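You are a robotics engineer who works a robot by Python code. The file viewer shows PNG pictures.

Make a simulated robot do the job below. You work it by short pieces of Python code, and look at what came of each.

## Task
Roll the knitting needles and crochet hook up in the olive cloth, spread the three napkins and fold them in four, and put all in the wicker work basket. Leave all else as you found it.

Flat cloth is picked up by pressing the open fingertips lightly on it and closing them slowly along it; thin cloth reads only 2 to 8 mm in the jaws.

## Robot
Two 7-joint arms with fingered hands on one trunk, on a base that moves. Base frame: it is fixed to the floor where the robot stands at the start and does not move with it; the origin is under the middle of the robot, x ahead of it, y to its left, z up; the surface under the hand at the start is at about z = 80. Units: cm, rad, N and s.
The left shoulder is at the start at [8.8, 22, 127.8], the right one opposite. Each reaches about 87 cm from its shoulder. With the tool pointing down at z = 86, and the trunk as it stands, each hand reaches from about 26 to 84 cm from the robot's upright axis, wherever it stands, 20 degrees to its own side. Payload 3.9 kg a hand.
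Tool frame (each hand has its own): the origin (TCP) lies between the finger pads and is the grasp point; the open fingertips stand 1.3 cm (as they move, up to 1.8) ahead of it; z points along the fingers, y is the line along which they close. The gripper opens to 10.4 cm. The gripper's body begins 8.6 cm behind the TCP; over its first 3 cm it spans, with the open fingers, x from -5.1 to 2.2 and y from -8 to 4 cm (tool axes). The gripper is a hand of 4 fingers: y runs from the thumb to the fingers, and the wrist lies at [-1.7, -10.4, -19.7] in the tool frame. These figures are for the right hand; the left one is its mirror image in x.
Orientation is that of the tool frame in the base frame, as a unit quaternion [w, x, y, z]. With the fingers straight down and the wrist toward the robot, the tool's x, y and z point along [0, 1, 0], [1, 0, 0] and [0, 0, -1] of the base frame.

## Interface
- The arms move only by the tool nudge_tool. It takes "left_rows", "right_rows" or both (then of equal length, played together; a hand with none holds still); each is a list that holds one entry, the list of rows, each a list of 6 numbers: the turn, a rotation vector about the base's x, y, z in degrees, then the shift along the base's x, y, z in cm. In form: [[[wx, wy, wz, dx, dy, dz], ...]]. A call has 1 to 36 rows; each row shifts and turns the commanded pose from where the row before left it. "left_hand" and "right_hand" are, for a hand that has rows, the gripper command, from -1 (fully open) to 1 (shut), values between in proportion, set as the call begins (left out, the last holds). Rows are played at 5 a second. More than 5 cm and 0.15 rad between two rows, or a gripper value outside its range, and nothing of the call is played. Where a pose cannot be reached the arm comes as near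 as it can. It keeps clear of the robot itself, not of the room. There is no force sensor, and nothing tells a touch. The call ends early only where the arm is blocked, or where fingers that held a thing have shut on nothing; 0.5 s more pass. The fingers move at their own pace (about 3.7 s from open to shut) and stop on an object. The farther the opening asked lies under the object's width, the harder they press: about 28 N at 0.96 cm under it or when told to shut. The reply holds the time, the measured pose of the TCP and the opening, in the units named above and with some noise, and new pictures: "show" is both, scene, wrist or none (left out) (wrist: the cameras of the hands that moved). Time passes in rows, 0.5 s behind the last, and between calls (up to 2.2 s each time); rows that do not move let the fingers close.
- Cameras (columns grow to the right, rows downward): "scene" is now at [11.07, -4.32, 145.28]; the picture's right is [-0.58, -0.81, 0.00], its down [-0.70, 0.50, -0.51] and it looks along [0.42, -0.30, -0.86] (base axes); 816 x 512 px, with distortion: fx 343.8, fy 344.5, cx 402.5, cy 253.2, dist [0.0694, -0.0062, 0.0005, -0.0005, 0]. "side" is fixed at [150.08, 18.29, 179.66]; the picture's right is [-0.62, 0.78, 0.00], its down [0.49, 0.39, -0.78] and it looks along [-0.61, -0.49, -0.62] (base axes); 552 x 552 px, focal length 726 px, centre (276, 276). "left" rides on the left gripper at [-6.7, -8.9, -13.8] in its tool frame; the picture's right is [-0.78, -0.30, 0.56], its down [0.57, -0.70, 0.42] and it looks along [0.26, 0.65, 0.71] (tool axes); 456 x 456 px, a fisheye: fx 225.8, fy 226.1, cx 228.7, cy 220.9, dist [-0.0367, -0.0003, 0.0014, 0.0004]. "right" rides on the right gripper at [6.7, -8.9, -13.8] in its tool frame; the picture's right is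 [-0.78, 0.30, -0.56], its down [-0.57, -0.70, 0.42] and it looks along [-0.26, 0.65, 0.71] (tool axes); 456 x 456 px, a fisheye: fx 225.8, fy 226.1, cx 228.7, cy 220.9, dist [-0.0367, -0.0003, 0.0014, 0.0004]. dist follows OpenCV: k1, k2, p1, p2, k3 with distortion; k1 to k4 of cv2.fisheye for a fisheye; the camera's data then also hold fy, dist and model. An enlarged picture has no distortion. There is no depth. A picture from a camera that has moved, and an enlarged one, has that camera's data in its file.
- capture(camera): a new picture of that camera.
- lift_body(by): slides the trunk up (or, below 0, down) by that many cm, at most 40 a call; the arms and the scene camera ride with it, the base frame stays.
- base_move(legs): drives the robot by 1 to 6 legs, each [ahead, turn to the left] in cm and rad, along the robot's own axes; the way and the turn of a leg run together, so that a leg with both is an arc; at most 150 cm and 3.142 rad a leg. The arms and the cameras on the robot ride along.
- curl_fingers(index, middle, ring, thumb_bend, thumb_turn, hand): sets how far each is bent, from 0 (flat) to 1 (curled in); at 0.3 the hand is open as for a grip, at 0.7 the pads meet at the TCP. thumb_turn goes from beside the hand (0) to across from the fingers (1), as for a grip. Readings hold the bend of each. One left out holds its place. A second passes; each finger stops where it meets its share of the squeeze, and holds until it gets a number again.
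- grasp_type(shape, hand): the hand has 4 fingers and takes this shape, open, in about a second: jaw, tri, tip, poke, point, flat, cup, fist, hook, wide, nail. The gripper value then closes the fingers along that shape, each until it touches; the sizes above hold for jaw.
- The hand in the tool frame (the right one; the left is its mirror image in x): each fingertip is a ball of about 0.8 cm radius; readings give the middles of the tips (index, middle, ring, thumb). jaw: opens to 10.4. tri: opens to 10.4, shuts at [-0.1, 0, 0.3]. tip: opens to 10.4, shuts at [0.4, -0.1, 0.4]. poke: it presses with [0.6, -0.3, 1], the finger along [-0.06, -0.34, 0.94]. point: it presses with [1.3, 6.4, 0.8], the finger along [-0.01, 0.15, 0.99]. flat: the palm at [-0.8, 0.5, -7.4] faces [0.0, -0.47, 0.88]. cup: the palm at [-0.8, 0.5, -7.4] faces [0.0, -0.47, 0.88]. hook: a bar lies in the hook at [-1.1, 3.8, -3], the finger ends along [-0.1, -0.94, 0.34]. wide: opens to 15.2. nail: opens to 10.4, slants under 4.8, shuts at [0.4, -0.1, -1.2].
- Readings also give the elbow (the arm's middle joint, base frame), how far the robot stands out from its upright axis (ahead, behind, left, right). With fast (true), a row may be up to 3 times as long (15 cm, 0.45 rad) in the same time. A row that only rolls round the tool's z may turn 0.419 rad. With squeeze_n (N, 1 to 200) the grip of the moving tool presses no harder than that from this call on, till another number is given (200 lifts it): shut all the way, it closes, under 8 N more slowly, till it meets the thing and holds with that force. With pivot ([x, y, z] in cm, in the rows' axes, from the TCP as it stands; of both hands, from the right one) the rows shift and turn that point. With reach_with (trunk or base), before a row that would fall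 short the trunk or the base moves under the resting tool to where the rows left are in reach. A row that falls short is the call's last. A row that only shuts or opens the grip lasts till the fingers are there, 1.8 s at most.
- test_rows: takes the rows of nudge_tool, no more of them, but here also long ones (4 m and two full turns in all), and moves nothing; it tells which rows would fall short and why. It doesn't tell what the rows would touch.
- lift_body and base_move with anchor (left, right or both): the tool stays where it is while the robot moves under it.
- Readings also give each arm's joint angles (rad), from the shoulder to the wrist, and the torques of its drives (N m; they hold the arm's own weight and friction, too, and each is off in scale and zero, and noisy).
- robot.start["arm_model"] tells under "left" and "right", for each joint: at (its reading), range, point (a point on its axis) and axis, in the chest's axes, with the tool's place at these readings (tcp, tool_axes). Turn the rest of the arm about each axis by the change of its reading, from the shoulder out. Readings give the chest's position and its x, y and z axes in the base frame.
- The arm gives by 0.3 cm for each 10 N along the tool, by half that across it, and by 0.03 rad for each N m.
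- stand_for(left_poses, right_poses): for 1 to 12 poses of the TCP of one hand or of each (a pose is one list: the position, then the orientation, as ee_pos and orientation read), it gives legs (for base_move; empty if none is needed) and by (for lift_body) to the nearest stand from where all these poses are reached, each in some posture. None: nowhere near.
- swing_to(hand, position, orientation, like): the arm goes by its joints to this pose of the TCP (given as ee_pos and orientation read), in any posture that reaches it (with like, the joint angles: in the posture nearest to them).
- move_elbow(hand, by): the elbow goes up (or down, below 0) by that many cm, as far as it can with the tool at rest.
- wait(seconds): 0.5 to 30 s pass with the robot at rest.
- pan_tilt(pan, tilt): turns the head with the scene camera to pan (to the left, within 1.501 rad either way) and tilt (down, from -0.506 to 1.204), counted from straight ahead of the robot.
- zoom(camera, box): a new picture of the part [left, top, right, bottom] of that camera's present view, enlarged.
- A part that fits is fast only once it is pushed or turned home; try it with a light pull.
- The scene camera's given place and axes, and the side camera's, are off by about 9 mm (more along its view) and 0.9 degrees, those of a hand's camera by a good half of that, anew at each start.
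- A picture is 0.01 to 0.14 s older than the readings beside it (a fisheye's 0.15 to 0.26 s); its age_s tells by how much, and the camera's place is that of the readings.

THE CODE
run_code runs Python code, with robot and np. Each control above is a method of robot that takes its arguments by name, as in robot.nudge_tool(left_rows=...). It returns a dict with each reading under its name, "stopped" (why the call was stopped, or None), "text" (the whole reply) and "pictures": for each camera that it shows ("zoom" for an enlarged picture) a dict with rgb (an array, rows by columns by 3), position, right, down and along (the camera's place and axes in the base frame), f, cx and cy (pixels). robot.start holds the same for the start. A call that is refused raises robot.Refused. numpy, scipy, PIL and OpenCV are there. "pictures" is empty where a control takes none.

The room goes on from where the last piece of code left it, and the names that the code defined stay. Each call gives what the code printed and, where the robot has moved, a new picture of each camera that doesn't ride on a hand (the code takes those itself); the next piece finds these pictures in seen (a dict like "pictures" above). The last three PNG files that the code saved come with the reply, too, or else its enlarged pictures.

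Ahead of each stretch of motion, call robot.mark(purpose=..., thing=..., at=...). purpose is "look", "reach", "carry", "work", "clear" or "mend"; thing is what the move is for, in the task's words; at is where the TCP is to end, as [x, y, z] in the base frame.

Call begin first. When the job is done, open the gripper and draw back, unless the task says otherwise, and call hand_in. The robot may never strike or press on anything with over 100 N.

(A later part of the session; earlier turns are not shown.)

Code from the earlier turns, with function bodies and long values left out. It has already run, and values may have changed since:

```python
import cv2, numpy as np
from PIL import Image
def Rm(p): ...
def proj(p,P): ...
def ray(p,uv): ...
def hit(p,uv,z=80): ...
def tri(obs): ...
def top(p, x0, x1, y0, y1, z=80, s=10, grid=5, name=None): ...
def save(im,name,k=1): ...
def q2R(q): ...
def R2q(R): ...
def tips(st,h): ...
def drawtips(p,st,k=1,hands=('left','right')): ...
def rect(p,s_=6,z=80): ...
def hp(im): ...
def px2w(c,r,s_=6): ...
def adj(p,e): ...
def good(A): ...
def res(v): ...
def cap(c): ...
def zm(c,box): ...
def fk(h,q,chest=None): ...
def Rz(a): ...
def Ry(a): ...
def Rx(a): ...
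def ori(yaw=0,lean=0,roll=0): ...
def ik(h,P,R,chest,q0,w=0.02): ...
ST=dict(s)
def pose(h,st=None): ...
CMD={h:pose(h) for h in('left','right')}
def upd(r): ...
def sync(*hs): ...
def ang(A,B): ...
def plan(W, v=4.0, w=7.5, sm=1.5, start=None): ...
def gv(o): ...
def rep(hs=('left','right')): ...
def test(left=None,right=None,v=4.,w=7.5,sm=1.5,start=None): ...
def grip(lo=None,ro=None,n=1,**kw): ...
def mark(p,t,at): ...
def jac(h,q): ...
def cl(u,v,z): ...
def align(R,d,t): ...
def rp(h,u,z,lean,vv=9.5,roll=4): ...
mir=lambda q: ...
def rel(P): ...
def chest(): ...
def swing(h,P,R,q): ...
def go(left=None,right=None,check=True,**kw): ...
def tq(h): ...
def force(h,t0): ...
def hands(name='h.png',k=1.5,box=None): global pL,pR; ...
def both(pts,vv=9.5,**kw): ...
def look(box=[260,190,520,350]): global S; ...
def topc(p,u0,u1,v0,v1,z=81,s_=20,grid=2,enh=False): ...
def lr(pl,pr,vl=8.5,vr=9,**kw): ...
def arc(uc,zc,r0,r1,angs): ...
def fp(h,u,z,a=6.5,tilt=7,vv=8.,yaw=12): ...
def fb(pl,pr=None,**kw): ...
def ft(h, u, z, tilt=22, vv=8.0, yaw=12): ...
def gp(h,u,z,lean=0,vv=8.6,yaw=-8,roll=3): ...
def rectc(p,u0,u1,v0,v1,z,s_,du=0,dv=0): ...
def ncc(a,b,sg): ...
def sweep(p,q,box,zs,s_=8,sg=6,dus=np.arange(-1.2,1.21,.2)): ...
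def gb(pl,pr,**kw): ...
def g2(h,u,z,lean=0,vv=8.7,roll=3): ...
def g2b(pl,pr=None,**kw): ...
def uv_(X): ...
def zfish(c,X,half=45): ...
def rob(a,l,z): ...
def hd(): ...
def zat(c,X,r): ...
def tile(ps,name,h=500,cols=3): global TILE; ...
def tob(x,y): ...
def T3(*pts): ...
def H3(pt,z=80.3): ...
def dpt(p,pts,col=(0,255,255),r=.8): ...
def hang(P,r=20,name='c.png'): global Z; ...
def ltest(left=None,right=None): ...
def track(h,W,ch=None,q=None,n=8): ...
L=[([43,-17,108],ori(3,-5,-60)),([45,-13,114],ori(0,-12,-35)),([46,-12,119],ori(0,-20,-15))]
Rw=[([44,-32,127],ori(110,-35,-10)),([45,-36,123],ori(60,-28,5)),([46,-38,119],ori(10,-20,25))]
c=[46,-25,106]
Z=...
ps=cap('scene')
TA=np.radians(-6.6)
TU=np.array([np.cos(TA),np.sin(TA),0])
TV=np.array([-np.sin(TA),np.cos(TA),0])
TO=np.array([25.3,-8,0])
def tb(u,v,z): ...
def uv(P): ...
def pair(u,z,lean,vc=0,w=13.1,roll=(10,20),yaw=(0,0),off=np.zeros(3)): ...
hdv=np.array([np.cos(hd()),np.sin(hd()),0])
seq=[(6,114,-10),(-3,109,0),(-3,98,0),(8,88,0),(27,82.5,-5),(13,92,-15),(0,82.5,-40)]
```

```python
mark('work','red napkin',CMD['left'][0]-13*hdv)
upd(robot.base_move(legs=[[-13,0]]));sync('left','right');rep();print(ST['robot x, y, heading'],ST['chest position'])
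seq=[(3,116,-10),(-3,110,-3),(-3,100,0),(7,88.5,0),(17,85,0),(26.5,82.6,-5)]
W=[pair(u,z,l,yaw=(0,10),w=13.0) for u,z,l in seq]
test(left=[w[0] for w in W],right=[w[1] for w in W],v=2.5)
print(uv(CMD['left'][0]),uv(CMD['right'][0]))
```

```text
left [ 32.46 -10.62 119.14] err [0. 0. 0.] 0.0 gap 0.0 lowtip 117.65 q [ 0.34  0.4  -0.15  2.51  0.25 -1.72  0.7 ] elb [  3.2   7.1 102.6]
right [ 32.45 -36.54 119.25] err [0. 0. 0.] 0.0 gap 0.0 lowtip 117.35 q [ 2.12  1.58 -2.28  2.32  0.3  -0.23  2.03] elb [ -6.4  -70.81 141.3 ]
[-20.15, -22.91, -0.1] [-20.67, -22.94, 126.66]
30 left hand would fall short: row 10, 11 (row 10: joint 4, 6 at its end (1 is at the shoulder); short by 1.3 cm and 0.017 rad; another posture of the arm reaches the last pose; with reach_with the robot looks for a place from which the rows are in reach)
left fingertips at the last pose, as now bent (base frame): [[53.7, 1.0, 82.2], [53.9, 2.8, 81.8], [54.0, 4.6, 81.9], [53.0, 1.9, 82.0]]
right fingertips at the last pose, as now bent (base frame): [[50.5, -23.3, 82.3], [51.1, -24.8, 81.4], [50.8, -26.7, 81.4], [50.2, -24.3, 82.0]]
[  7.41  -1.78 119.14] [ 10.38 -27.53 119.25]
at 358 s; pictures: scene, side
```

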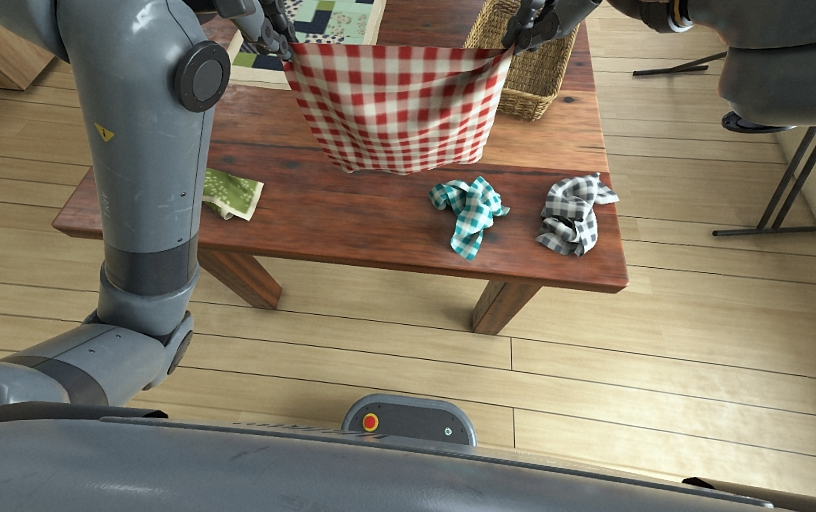

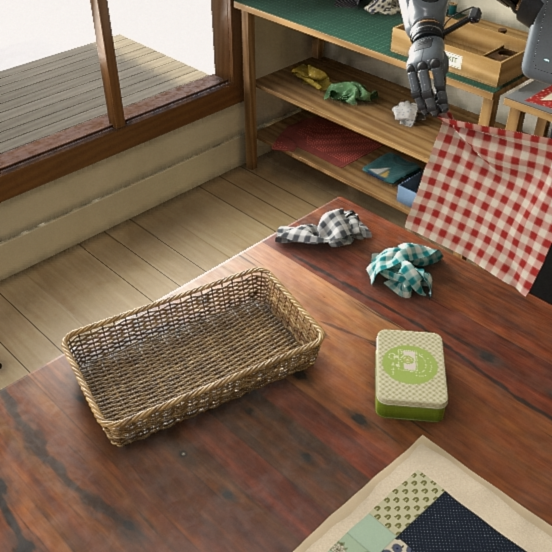

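```python
seq=[(2,116,-10,30),(-3,110,-3,32),(-3,101,0,25),(7,88.5,0,12),(16,85,0,8),(24.5,82.8,-5,6)]
W=[pair(u,z,l,yaw=(-5,10),w=13.0,roll=(r,min(r,20))) for u,z,l,r in seq]
mark('work','red napkin',W[-1][0][0])
go(left=[w[0] for w in W],right=[w[1] for w in W],v=[3,3,3,2.5,2.5,2],sm=2.5,post=2)
def tv(name='t.png',u0=-8,u1=36,v0=-25,v1=25,z=80.3,s=18,cam='scene'):
    c=tb((u0+u1)/2,(v0+v1)/2,z);p=zat(cam,c,max(u1-u0,(v1-v0)*.66)*.5) if cam!='sceneF' else cap('scene')
    us=u1-(np.arange(int((u1-u0)*s))+.5)/s; vs=v1-(np.arange(int((v1-v0)*s))+.5)/s
    U,V=np.meshgrid(us,vs,indexing='ij');X=TO+U[...,None]*TU+V[...,None]*TV+[0,0,z]
    m=proj(p,X).astype(np.float32);im=cv2.remap(np.ascontiguousarray(p['rgb']),m[...,0],m[...,1],cv2.INTER_CUBIC);ov=im.copy()
    for a in range(int(np.ceil(u0/5))*5,int(u1)+1,5):
        r=int((u1-a)*s);cv2.line(ov,(0,r),(im.shape[1],r),(0,255,255),1)
    for a in range(int(np.ceil(v0/5))*5,int(v1)+1,5):
        r=int((v1-a)*s);cv2.line(ov,(r,0),(r,im.shape[0]),(0,255,255),1)
    im=cv2.addWeighted(im,.7,ov,.3,0)
    for a in range(int(np.ceil(u0/5))*5,int(u1)+1,5): cv2.putText(im,str(a),(1,int((u1-a)*s)+4),0,.45,(255,255,0),1,cv2.LINE_AA)
    for a in range(int(np.ceil(v0/5))*5,int(v1)+1,5): cv2.putText(im,str(a),(int((v1-a)*s)-10,12),0,.45,(255,255,0),1,cv2.LINE_AA)
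    if name:Image.fromarray(im).save(name)
    return im
tv();hands()
```

```text
left [51.53  1.78 82.57] err [ 0.4  -0.32 -0.23] 0.4 gap 0.0 lowtip 81.25 q [ 0.43  0.4  -0.1   1.19  0.57 -0.87 -0.05] elb [  5.6    6.5  103.81]
right [ 48.58 -23.55  82.69] err [ 0.44  0.18 -0.11] 0.1 gap 0.0 lowtip 81.15 q [ 1.41  0.25 -2.15  1.03  0.64 -0.45  1.96] elb [ 14.71 -46.52 121.3 ]
at 365 s; pictures: scene, side, t.png, h.png
```

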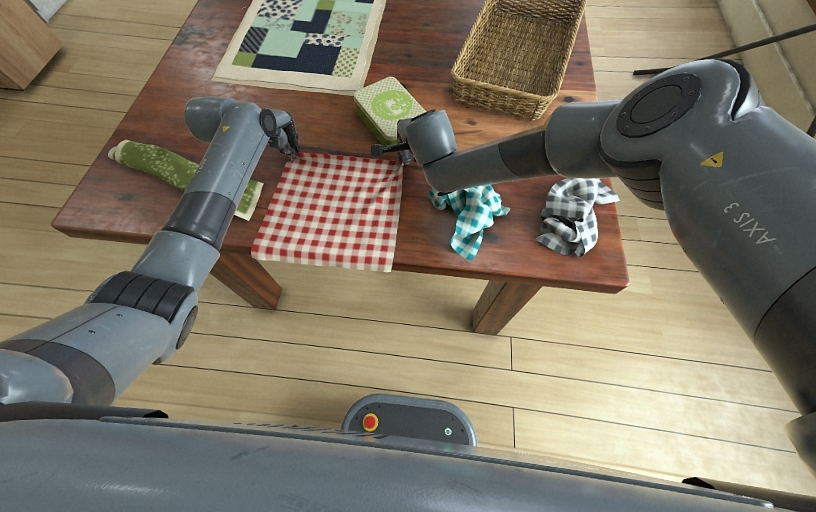

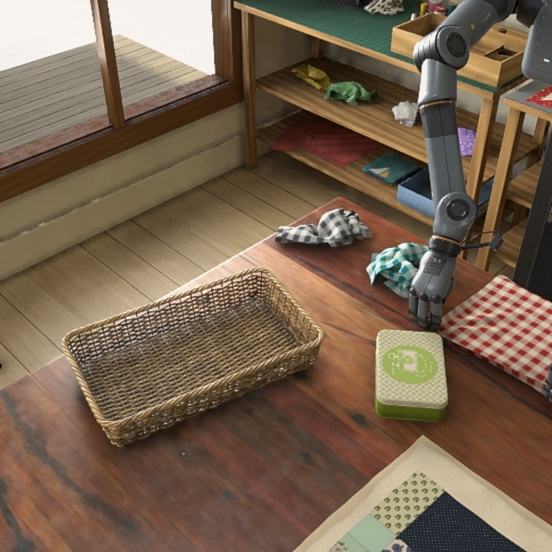

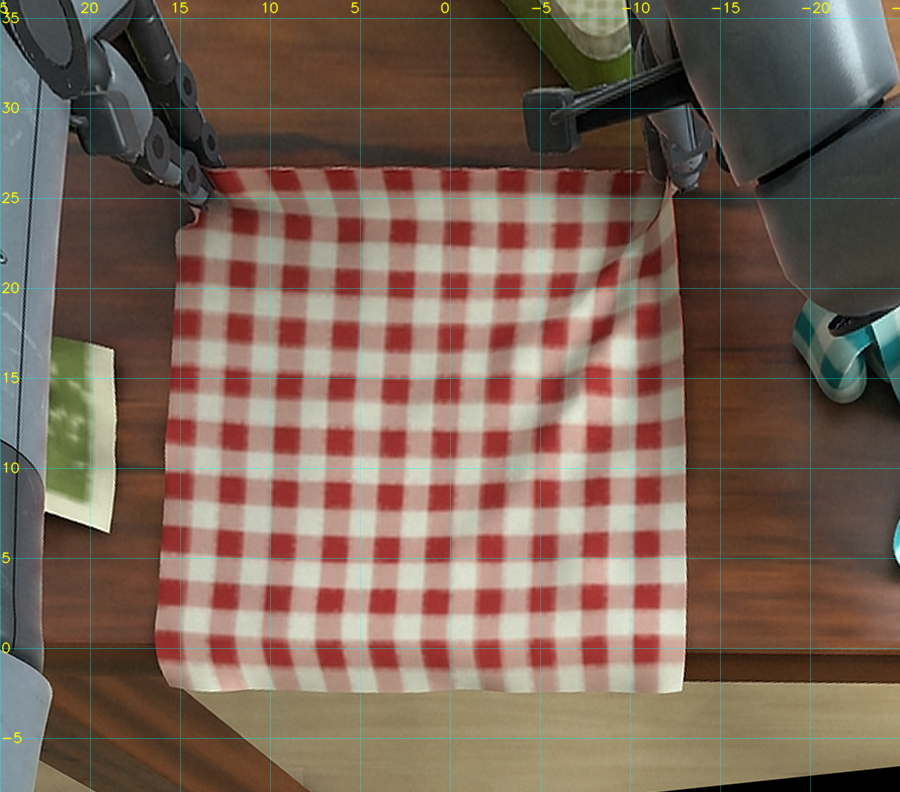

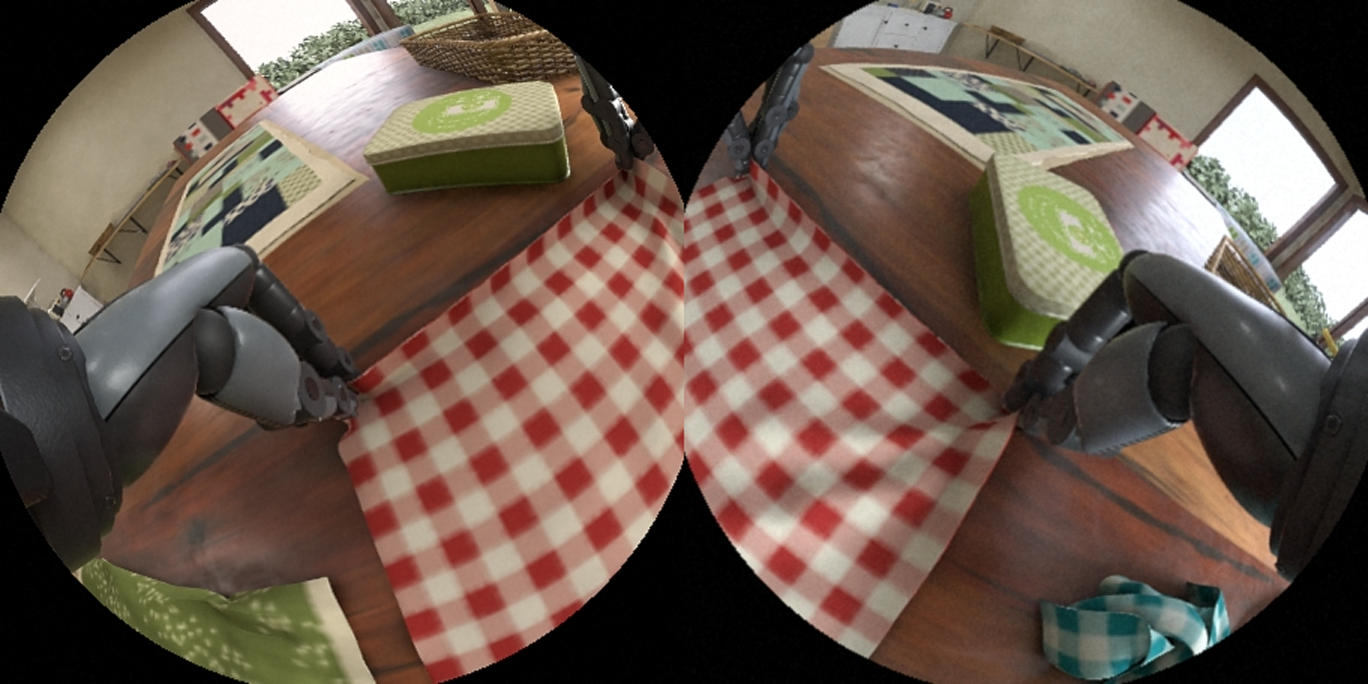

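```python
W=[pair(25.0,82.0,0,vc=0.6,yaw=(-5,10),w=13.2,roll=(5,5))]
go(left=[w[0] for w in W],right=[w[1] for w in W],v=1,post=4,quiet=True)
im1=tv(None)
seq=[(23.3,86.5,-5,0.7),(19,90.3,-14,0.9),(12.5,92,-24,1.1),(6.5,90,-33,1.3),(2.3,86.5,-40,1.3),(1.0,84,-43,1.3)]
W=[pair(u,z,l,vc=vc,yaw=(-3,6),w=13.2,roll=(6,6)) for u,z,l,vc in seq]
mark('work','red napkin',W[-1][0][0])
go(left=[w[0] for w in W],right=[w[1] for w in W],v=2.2,sm=2,post=1)
im2=tv(None);save(np.hstack([im1,im2]),'t.png');hands()
```

```text
left [28.38  6.31 83.83] err [ 0.42  0.02 -0.17] 0.4 gap 0.0 lowtip 82.29 q [-0.58  0.67 -0.17  1.98  0.94  0.15 -0.34] elb [-22.9   16.31 106.6 ]
right [ 25.33 -19.81  83.89] err [ 0.4   0.13 -0.11] 0.5 gap 0.0 lowtip 82.59 q [ 1.02  0.31 -2.13  1.61 -0.49 -1.63  2.42] elb [  9.59 -51.1  111.  ]
at 371 s; pictures: scene, side, t.png, h.png
```

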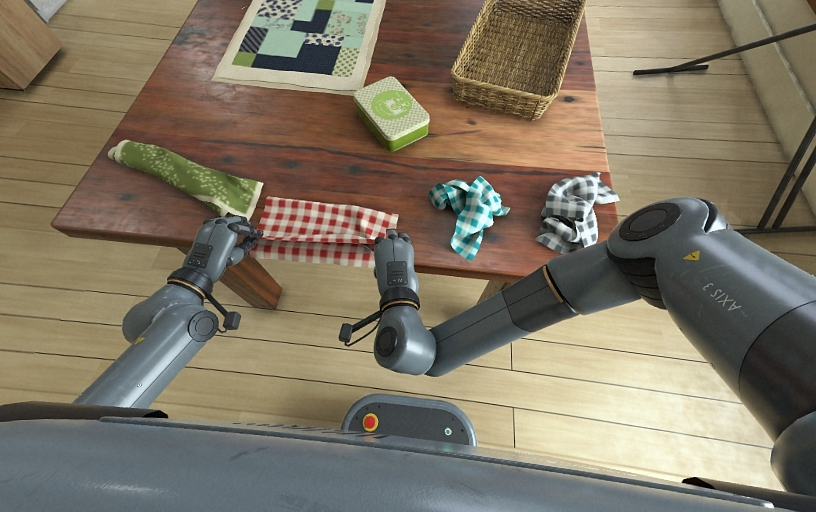

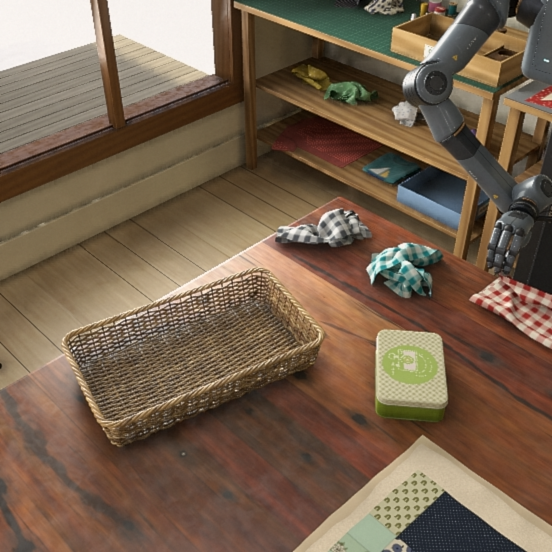

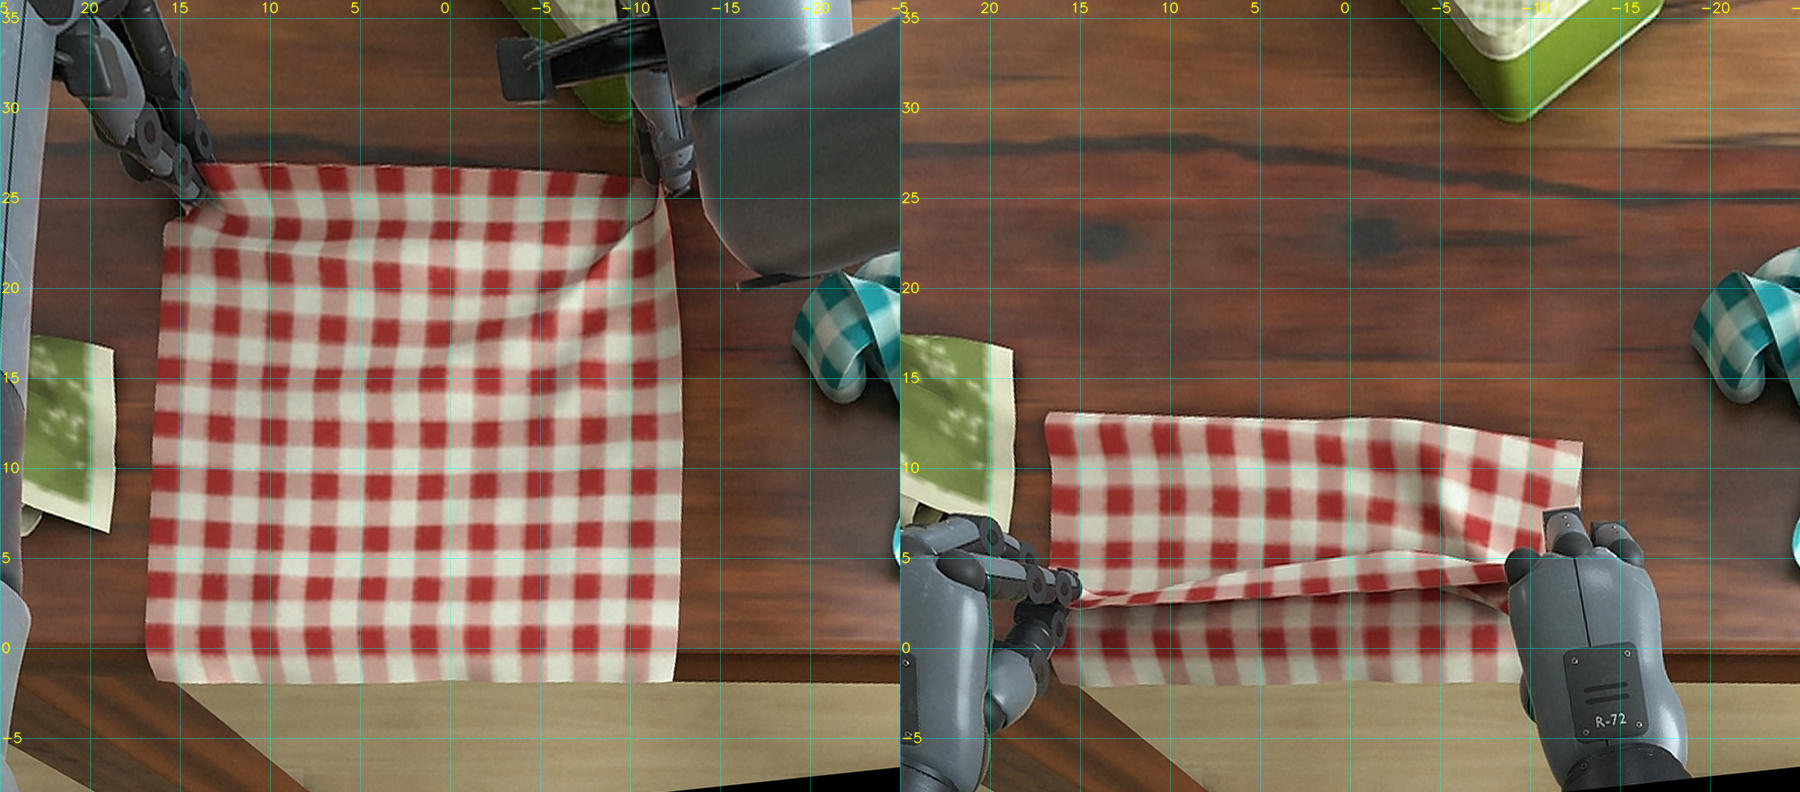

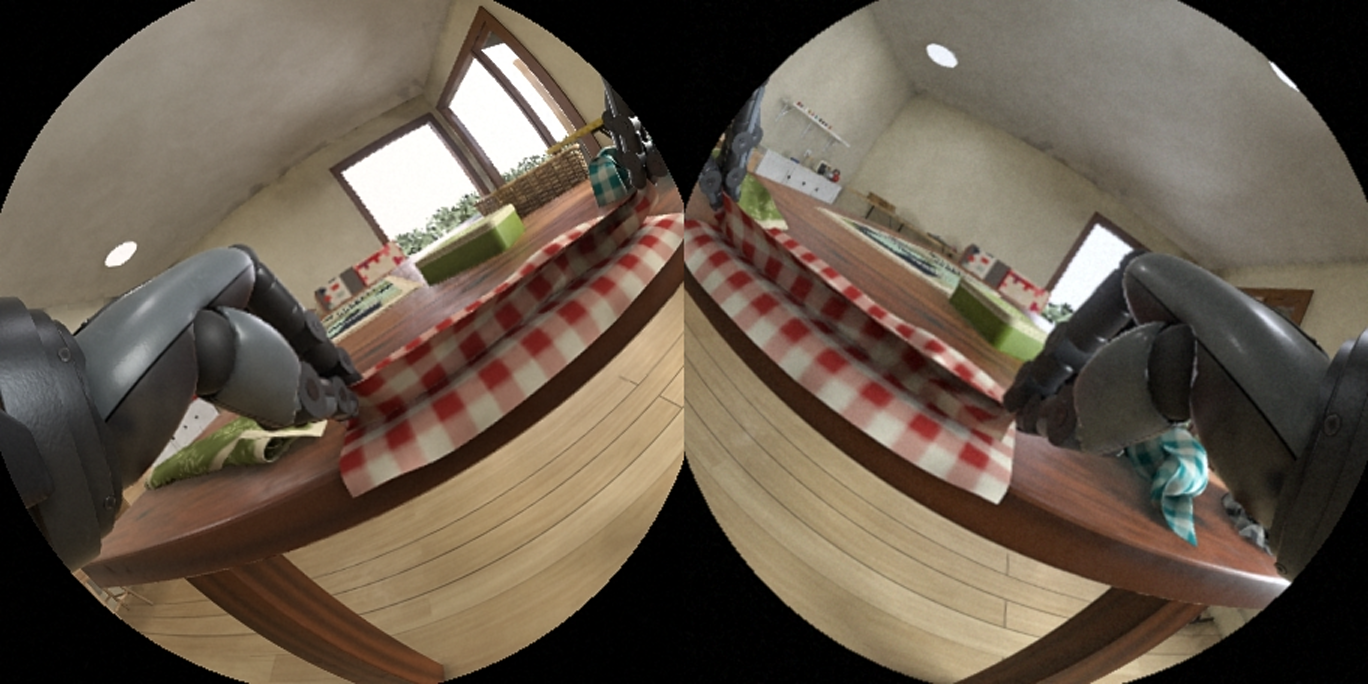

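```python
c=tb(4,-6,82.5)
tile([zat('scene',c,9),zat('side',c,9),zat('right',c,10),zat('left',c,10)],'c.png',h=640,cols=2)
```

```text
at 371 s; pictures: c.png
```

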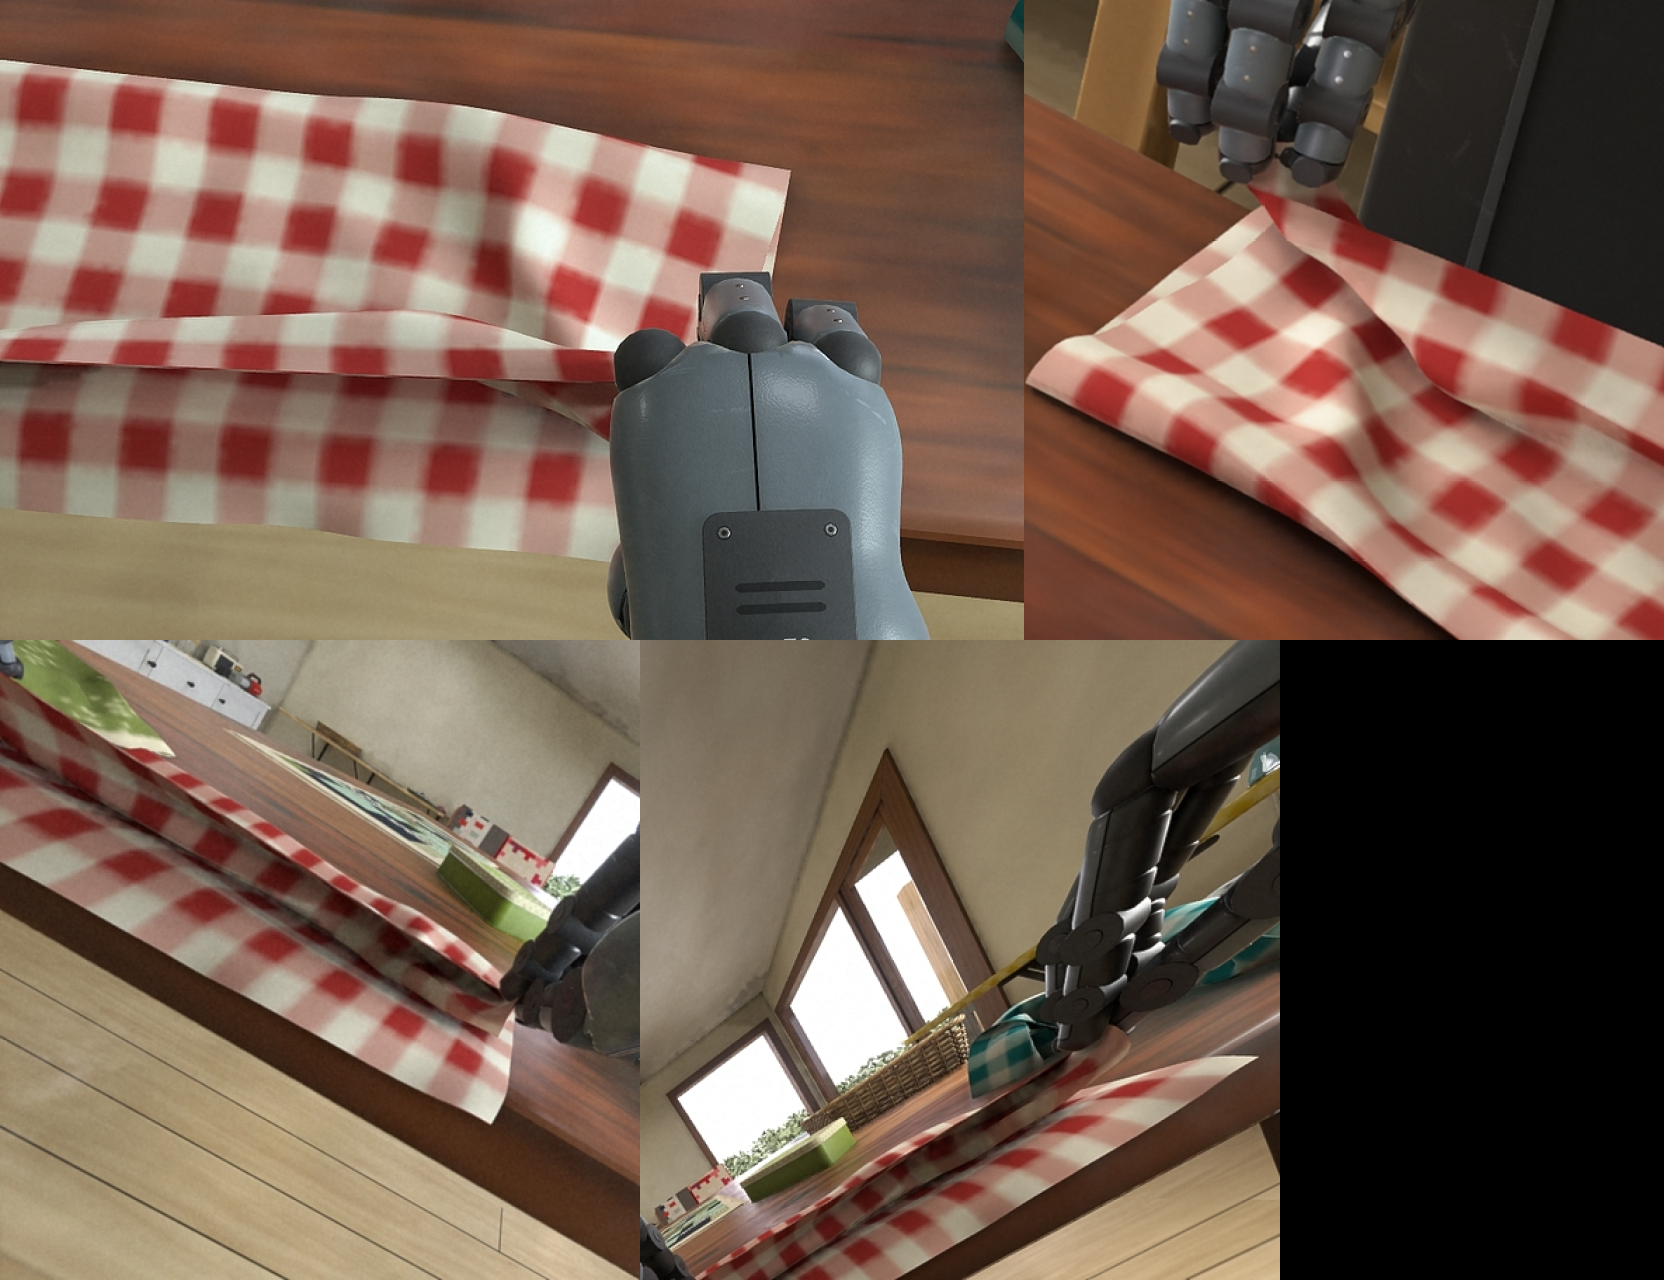

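```python
L=[(tb(-0.5,14.9,82.6),ori(-9,-52,-6))];Rw=[(tb(-0.8,-11.9,83.0),ori(2,-55,6))]
go(left=L,right=Rw,v=1,quiet=True)
mark('clear','red napkin',tb(-5,-13,84))
grip(lo=2.6,ro=3.2,n=3)
L=[(tb(-4.5,16,83.2),ori(-9,-52,-6))];Rw=[(tb(-5,-13.5,83.4),ori(2,-55,6))]
go(left=L,right=Rw,v=1.2,post=1)
tv(u1=22);c=tb(4,0,81)
tile([zat('side',c,12),zat('right',c,12),zat('left',c,12)],'c.png',h=600,cols=3)
```

```text
left [26.98  6.84 82.44] err [ 0.46 -0.02 -0.16] 0.3 gap 2.7 lowtip 79.75 q [-0.54  0.79 -0.36  1.83  0.91  0.56 -0.26] elb [-21.    18.69 108.1 ]
right [ 23.55 -19.8   82.81] err [ 0.41 -0.07 -0.19] 0.3 gap 3.15 lowtip 79.84 q [ 0.84  0.28 -2.12  1.41 -0.8  -1.68  2.42] elb [  5.99 -50.92 106.81]
left [23.12  8.38 82.97] err [ 0.45 -0.03 -0.23] 0.2 gap 2.7 lowtip 80.28 q [-0.66  0.85 -0.35  1.88  0.89  0.64 -0.23] elb [-23.3   19.71 110.51]
right [ 19.21 -20.83  83.22] err [ 0.43  0.01 -0.18] 0.3 gap 3.15 lowtip 80.25 q [ 0.71  0.35 -2.06  1.49 -0.96 -1.7   2.33] elb [  2.99 -53.3  104.9 ]
at 375 s; pictures: scene, side, t.png, c.png
```

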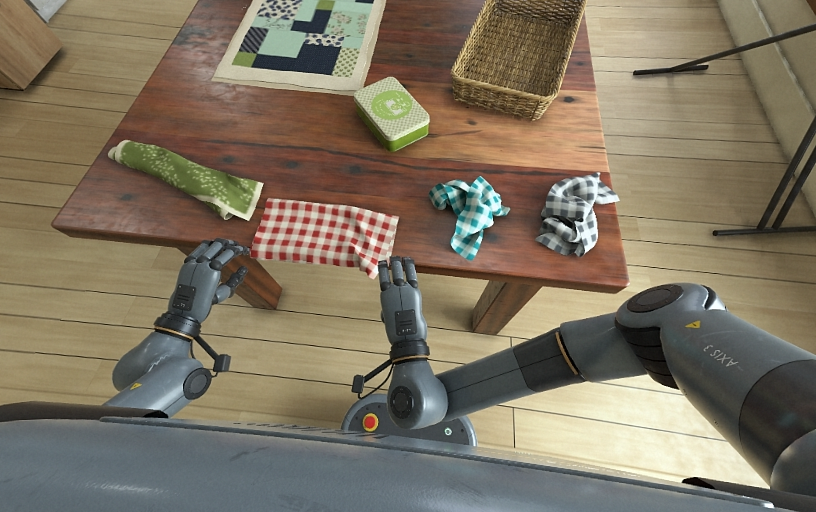

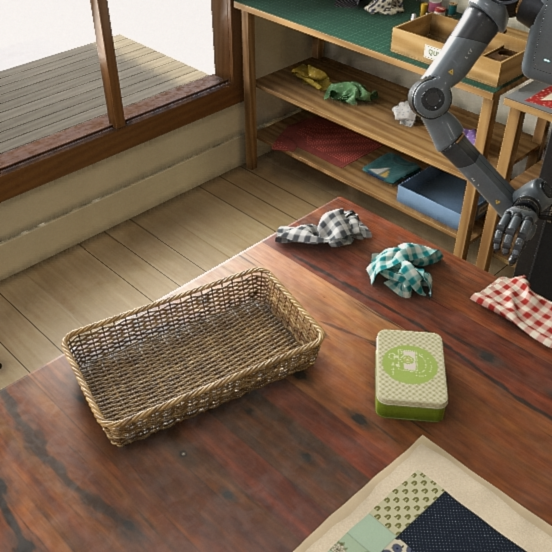

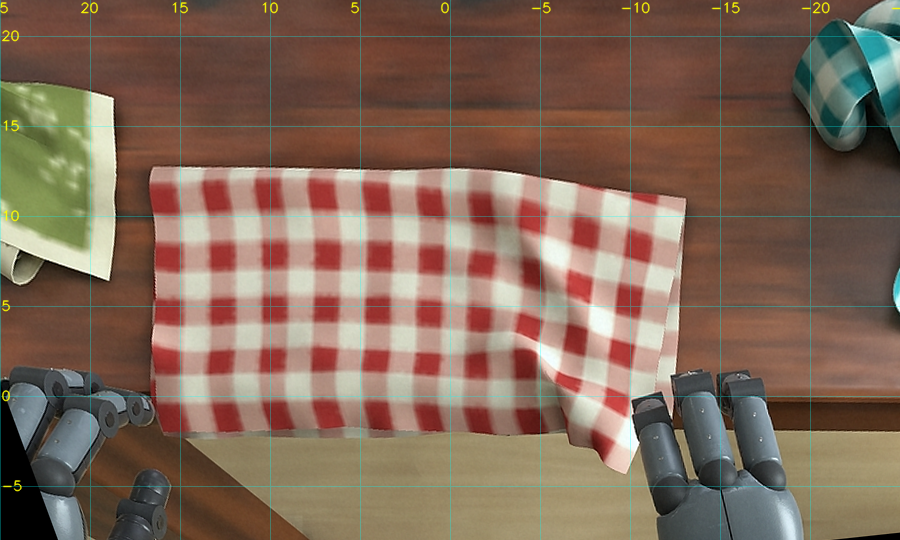

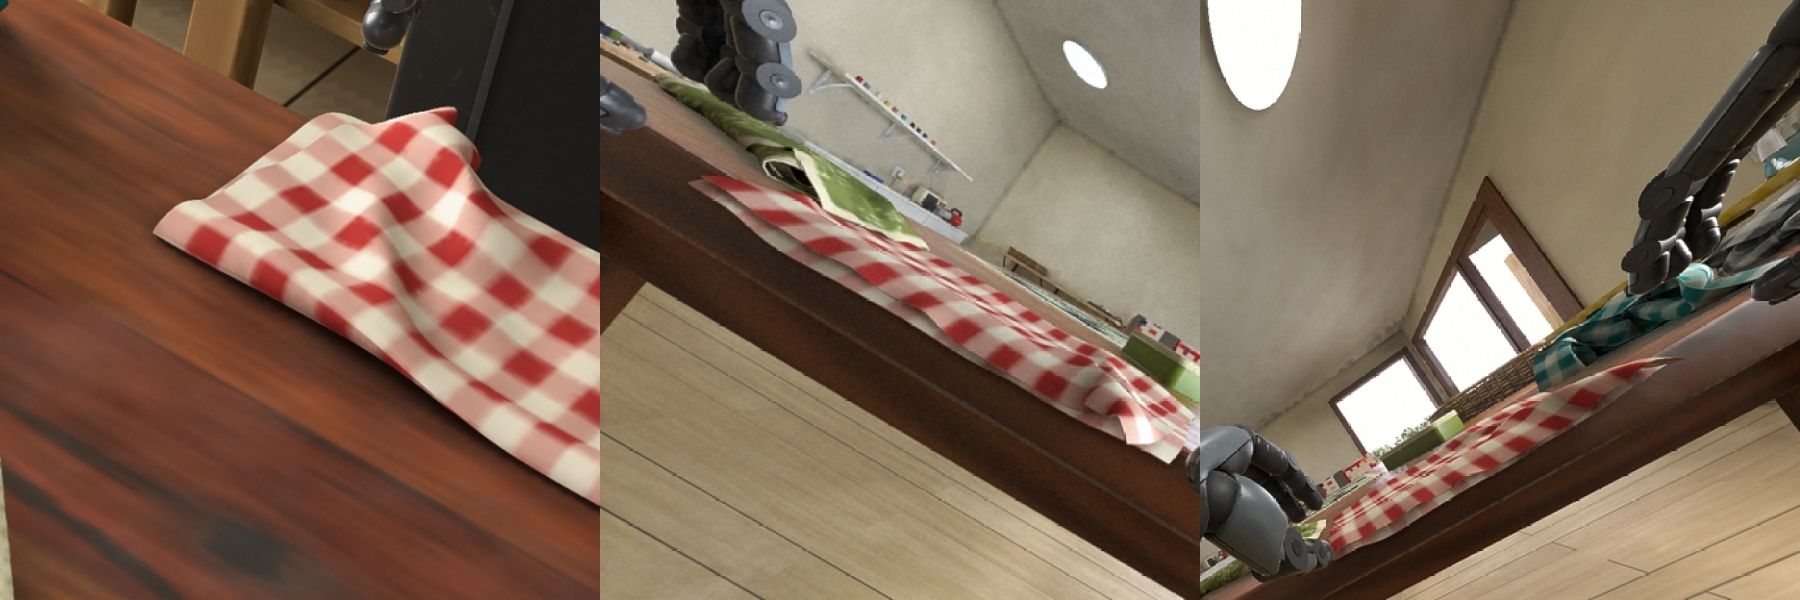

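```python
c=tb(-1,-10,81)
tile([zat('scene',c,5),zat('side',c,7),zat('right',c,5)],'c.png',h=560,cols=2)
```

```text
at 375 s; pictures: c.png
```

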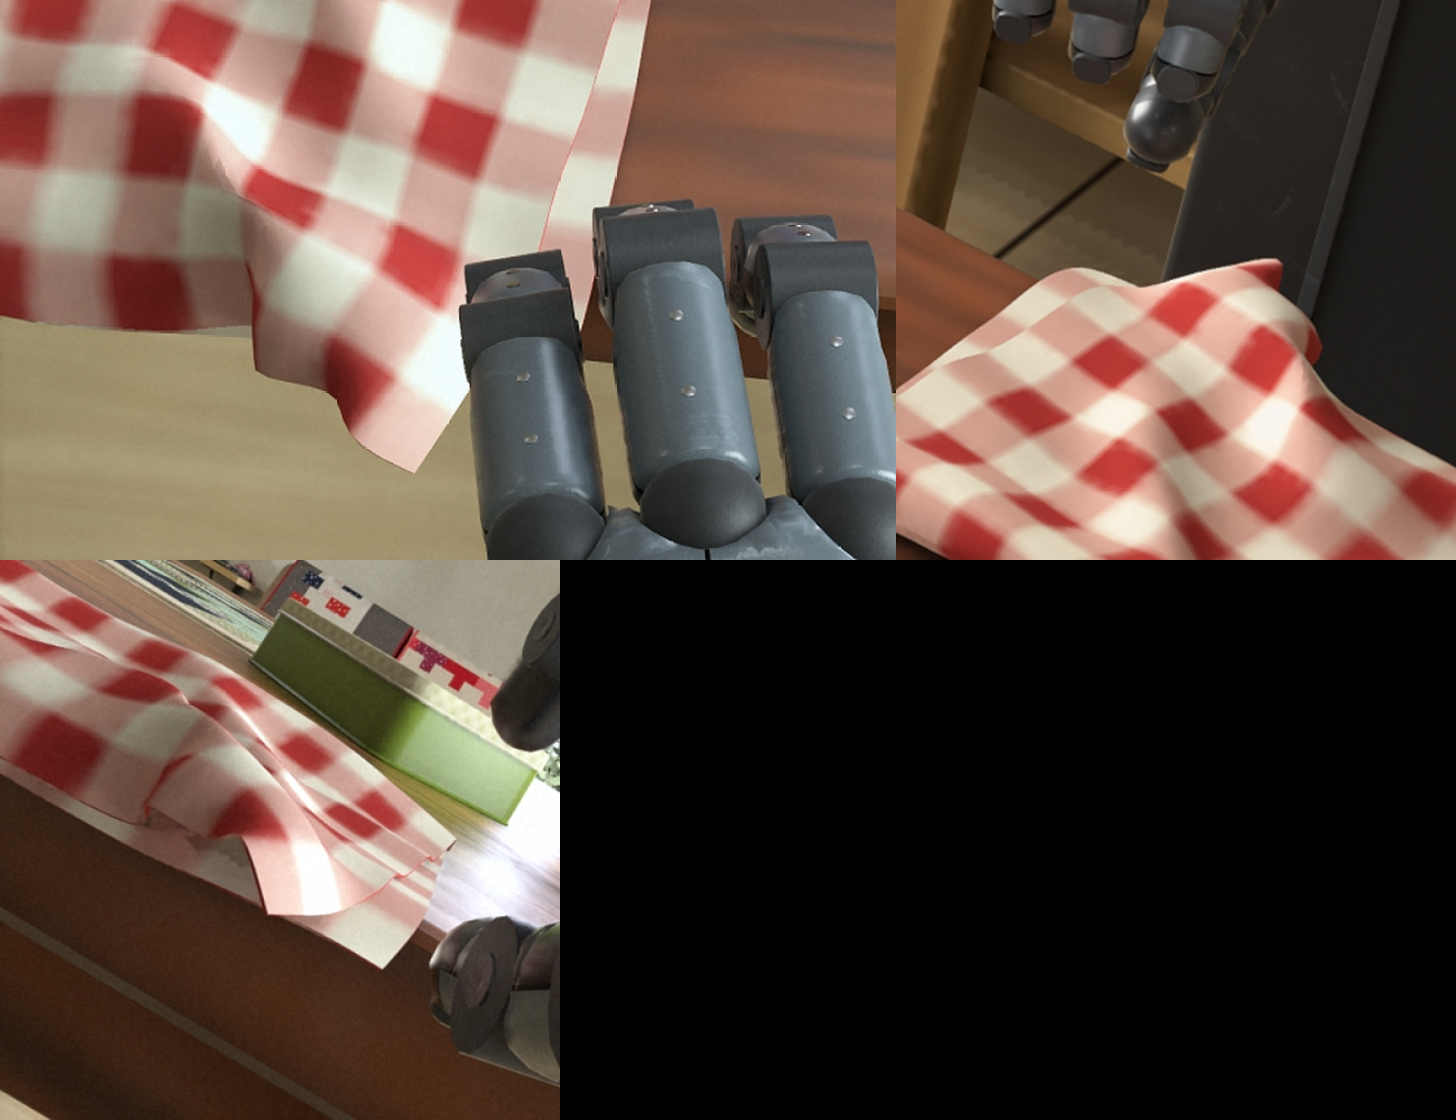

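```python
a=T3((415,473),(1281,260),(268,914));print(uv(a[0]),a[1])
a=T3((357,385),(250,820));print(uv(a[0]),a[1])
a=T3((255,368),(146,808));print(uv(a[0]),a[1])
p,u=tob(384,968);print([uv(p['position']+t*ray(p,u)) for t in(13,14,15,16)])
print([uv(t) for t in tips(ST,'right')])
```

```text
[-4.57 -9.8  79.97] [0.32, 0.6, 0.59]
[-2.93 -8.86 80.61] [0.28, 0.28]
[-2.37 -6.96 79.72] [0.41, 0.41]
[array([ -8.45, -12.05,  80.99]), array([ -7.49, -12.15,  80.75]), array([ -6.52, -12.24,  80.5 ]), array([ -5.56, -12.34,  80.25])]
[array([ -3.16, -12.24,  84.97]), array([ -2.6 , -14.18,  84.9 ]), array([ -2.48, -16.35,  84.99]), array([ -5.75, -13.61,  81.05])]
at 375 s; pictures: none, as the robot has not moved
```

```python
sync('left','right')
Rr=ori(-4,-58,2);Gr=tb(-3.6,-9.7,80.9)
mark('mend','red napkin',Gr)
go(right=[(tb(-7,-11,81.8),Rr),(tb(-5.5,-9.7,81.0),Rr),(Gr,Rr)],v=1.5,quiet=True)
grip(ro=0,n=6,squeeze_n=15)
tile([zat('scene',Gr,6),zat('side',Gr,7),zat('right',Gr,5)],'c.png',h=500,cols=3)
```

```text
right [ 20.6  -17.27  80.91] err [-0.01 -0.05  0.01] 0.2 gap 0.0 lowtip 79.52 q [ 0.48  0.13 -1.85  1.13 -1.09 -1.67  2.25] elb [ -2.39 -47.21 100.5 ]
at 382 s; pictures: scene, side, c.png
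```

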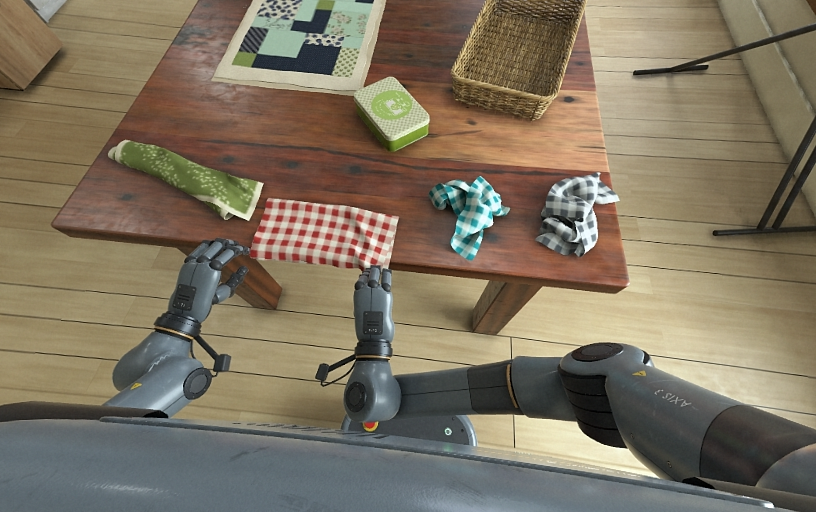

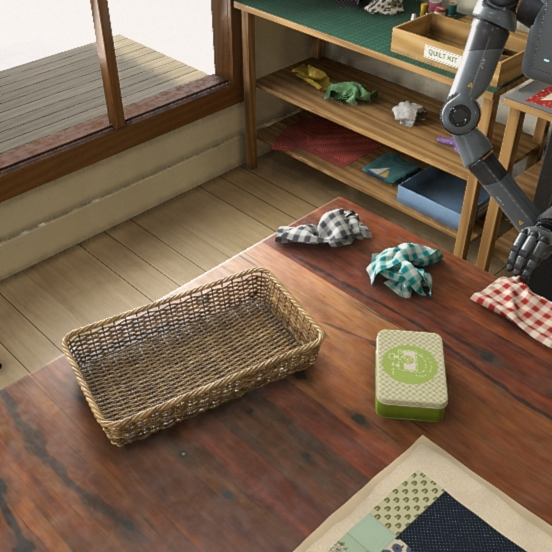

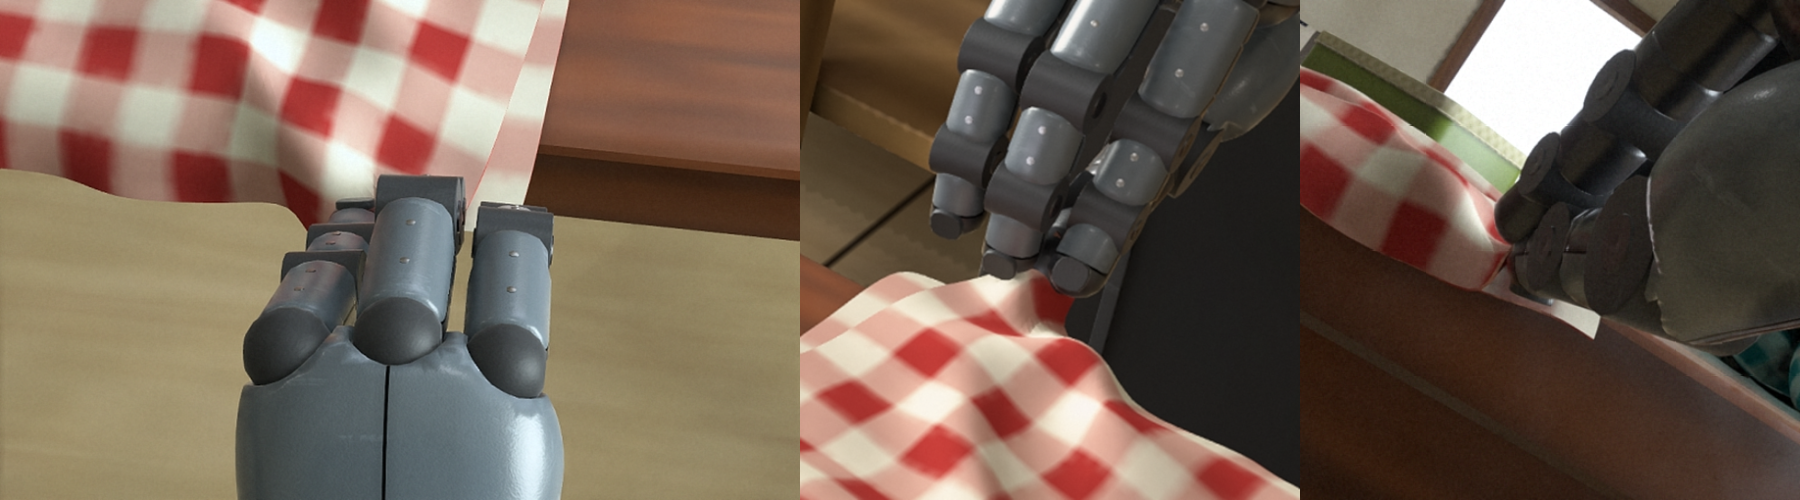

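```python
Rr2=ori(4,-55,2)
mark('mend','red napkin',tb(-1.2,-12,82.3))
go(right=[(tb(-2,-10.3,84),Rr),(tb(2.5,-11.6,87.5),Rr2),(tb(1,-12.1,85),Rr2),(tb(-1.2,-12.1,82.4),Rr2)],v=1.6,quiet=True)
tv(u1=22);Gr=CMD['right'][0]
tile([zat('scene',Gr,8),zat('side',Gr,9),zat('right',Gr,7)],'c.png',h=500,cols=3)
```

```text
at 386 s; pictures: scene, side, t.png, c.png
```

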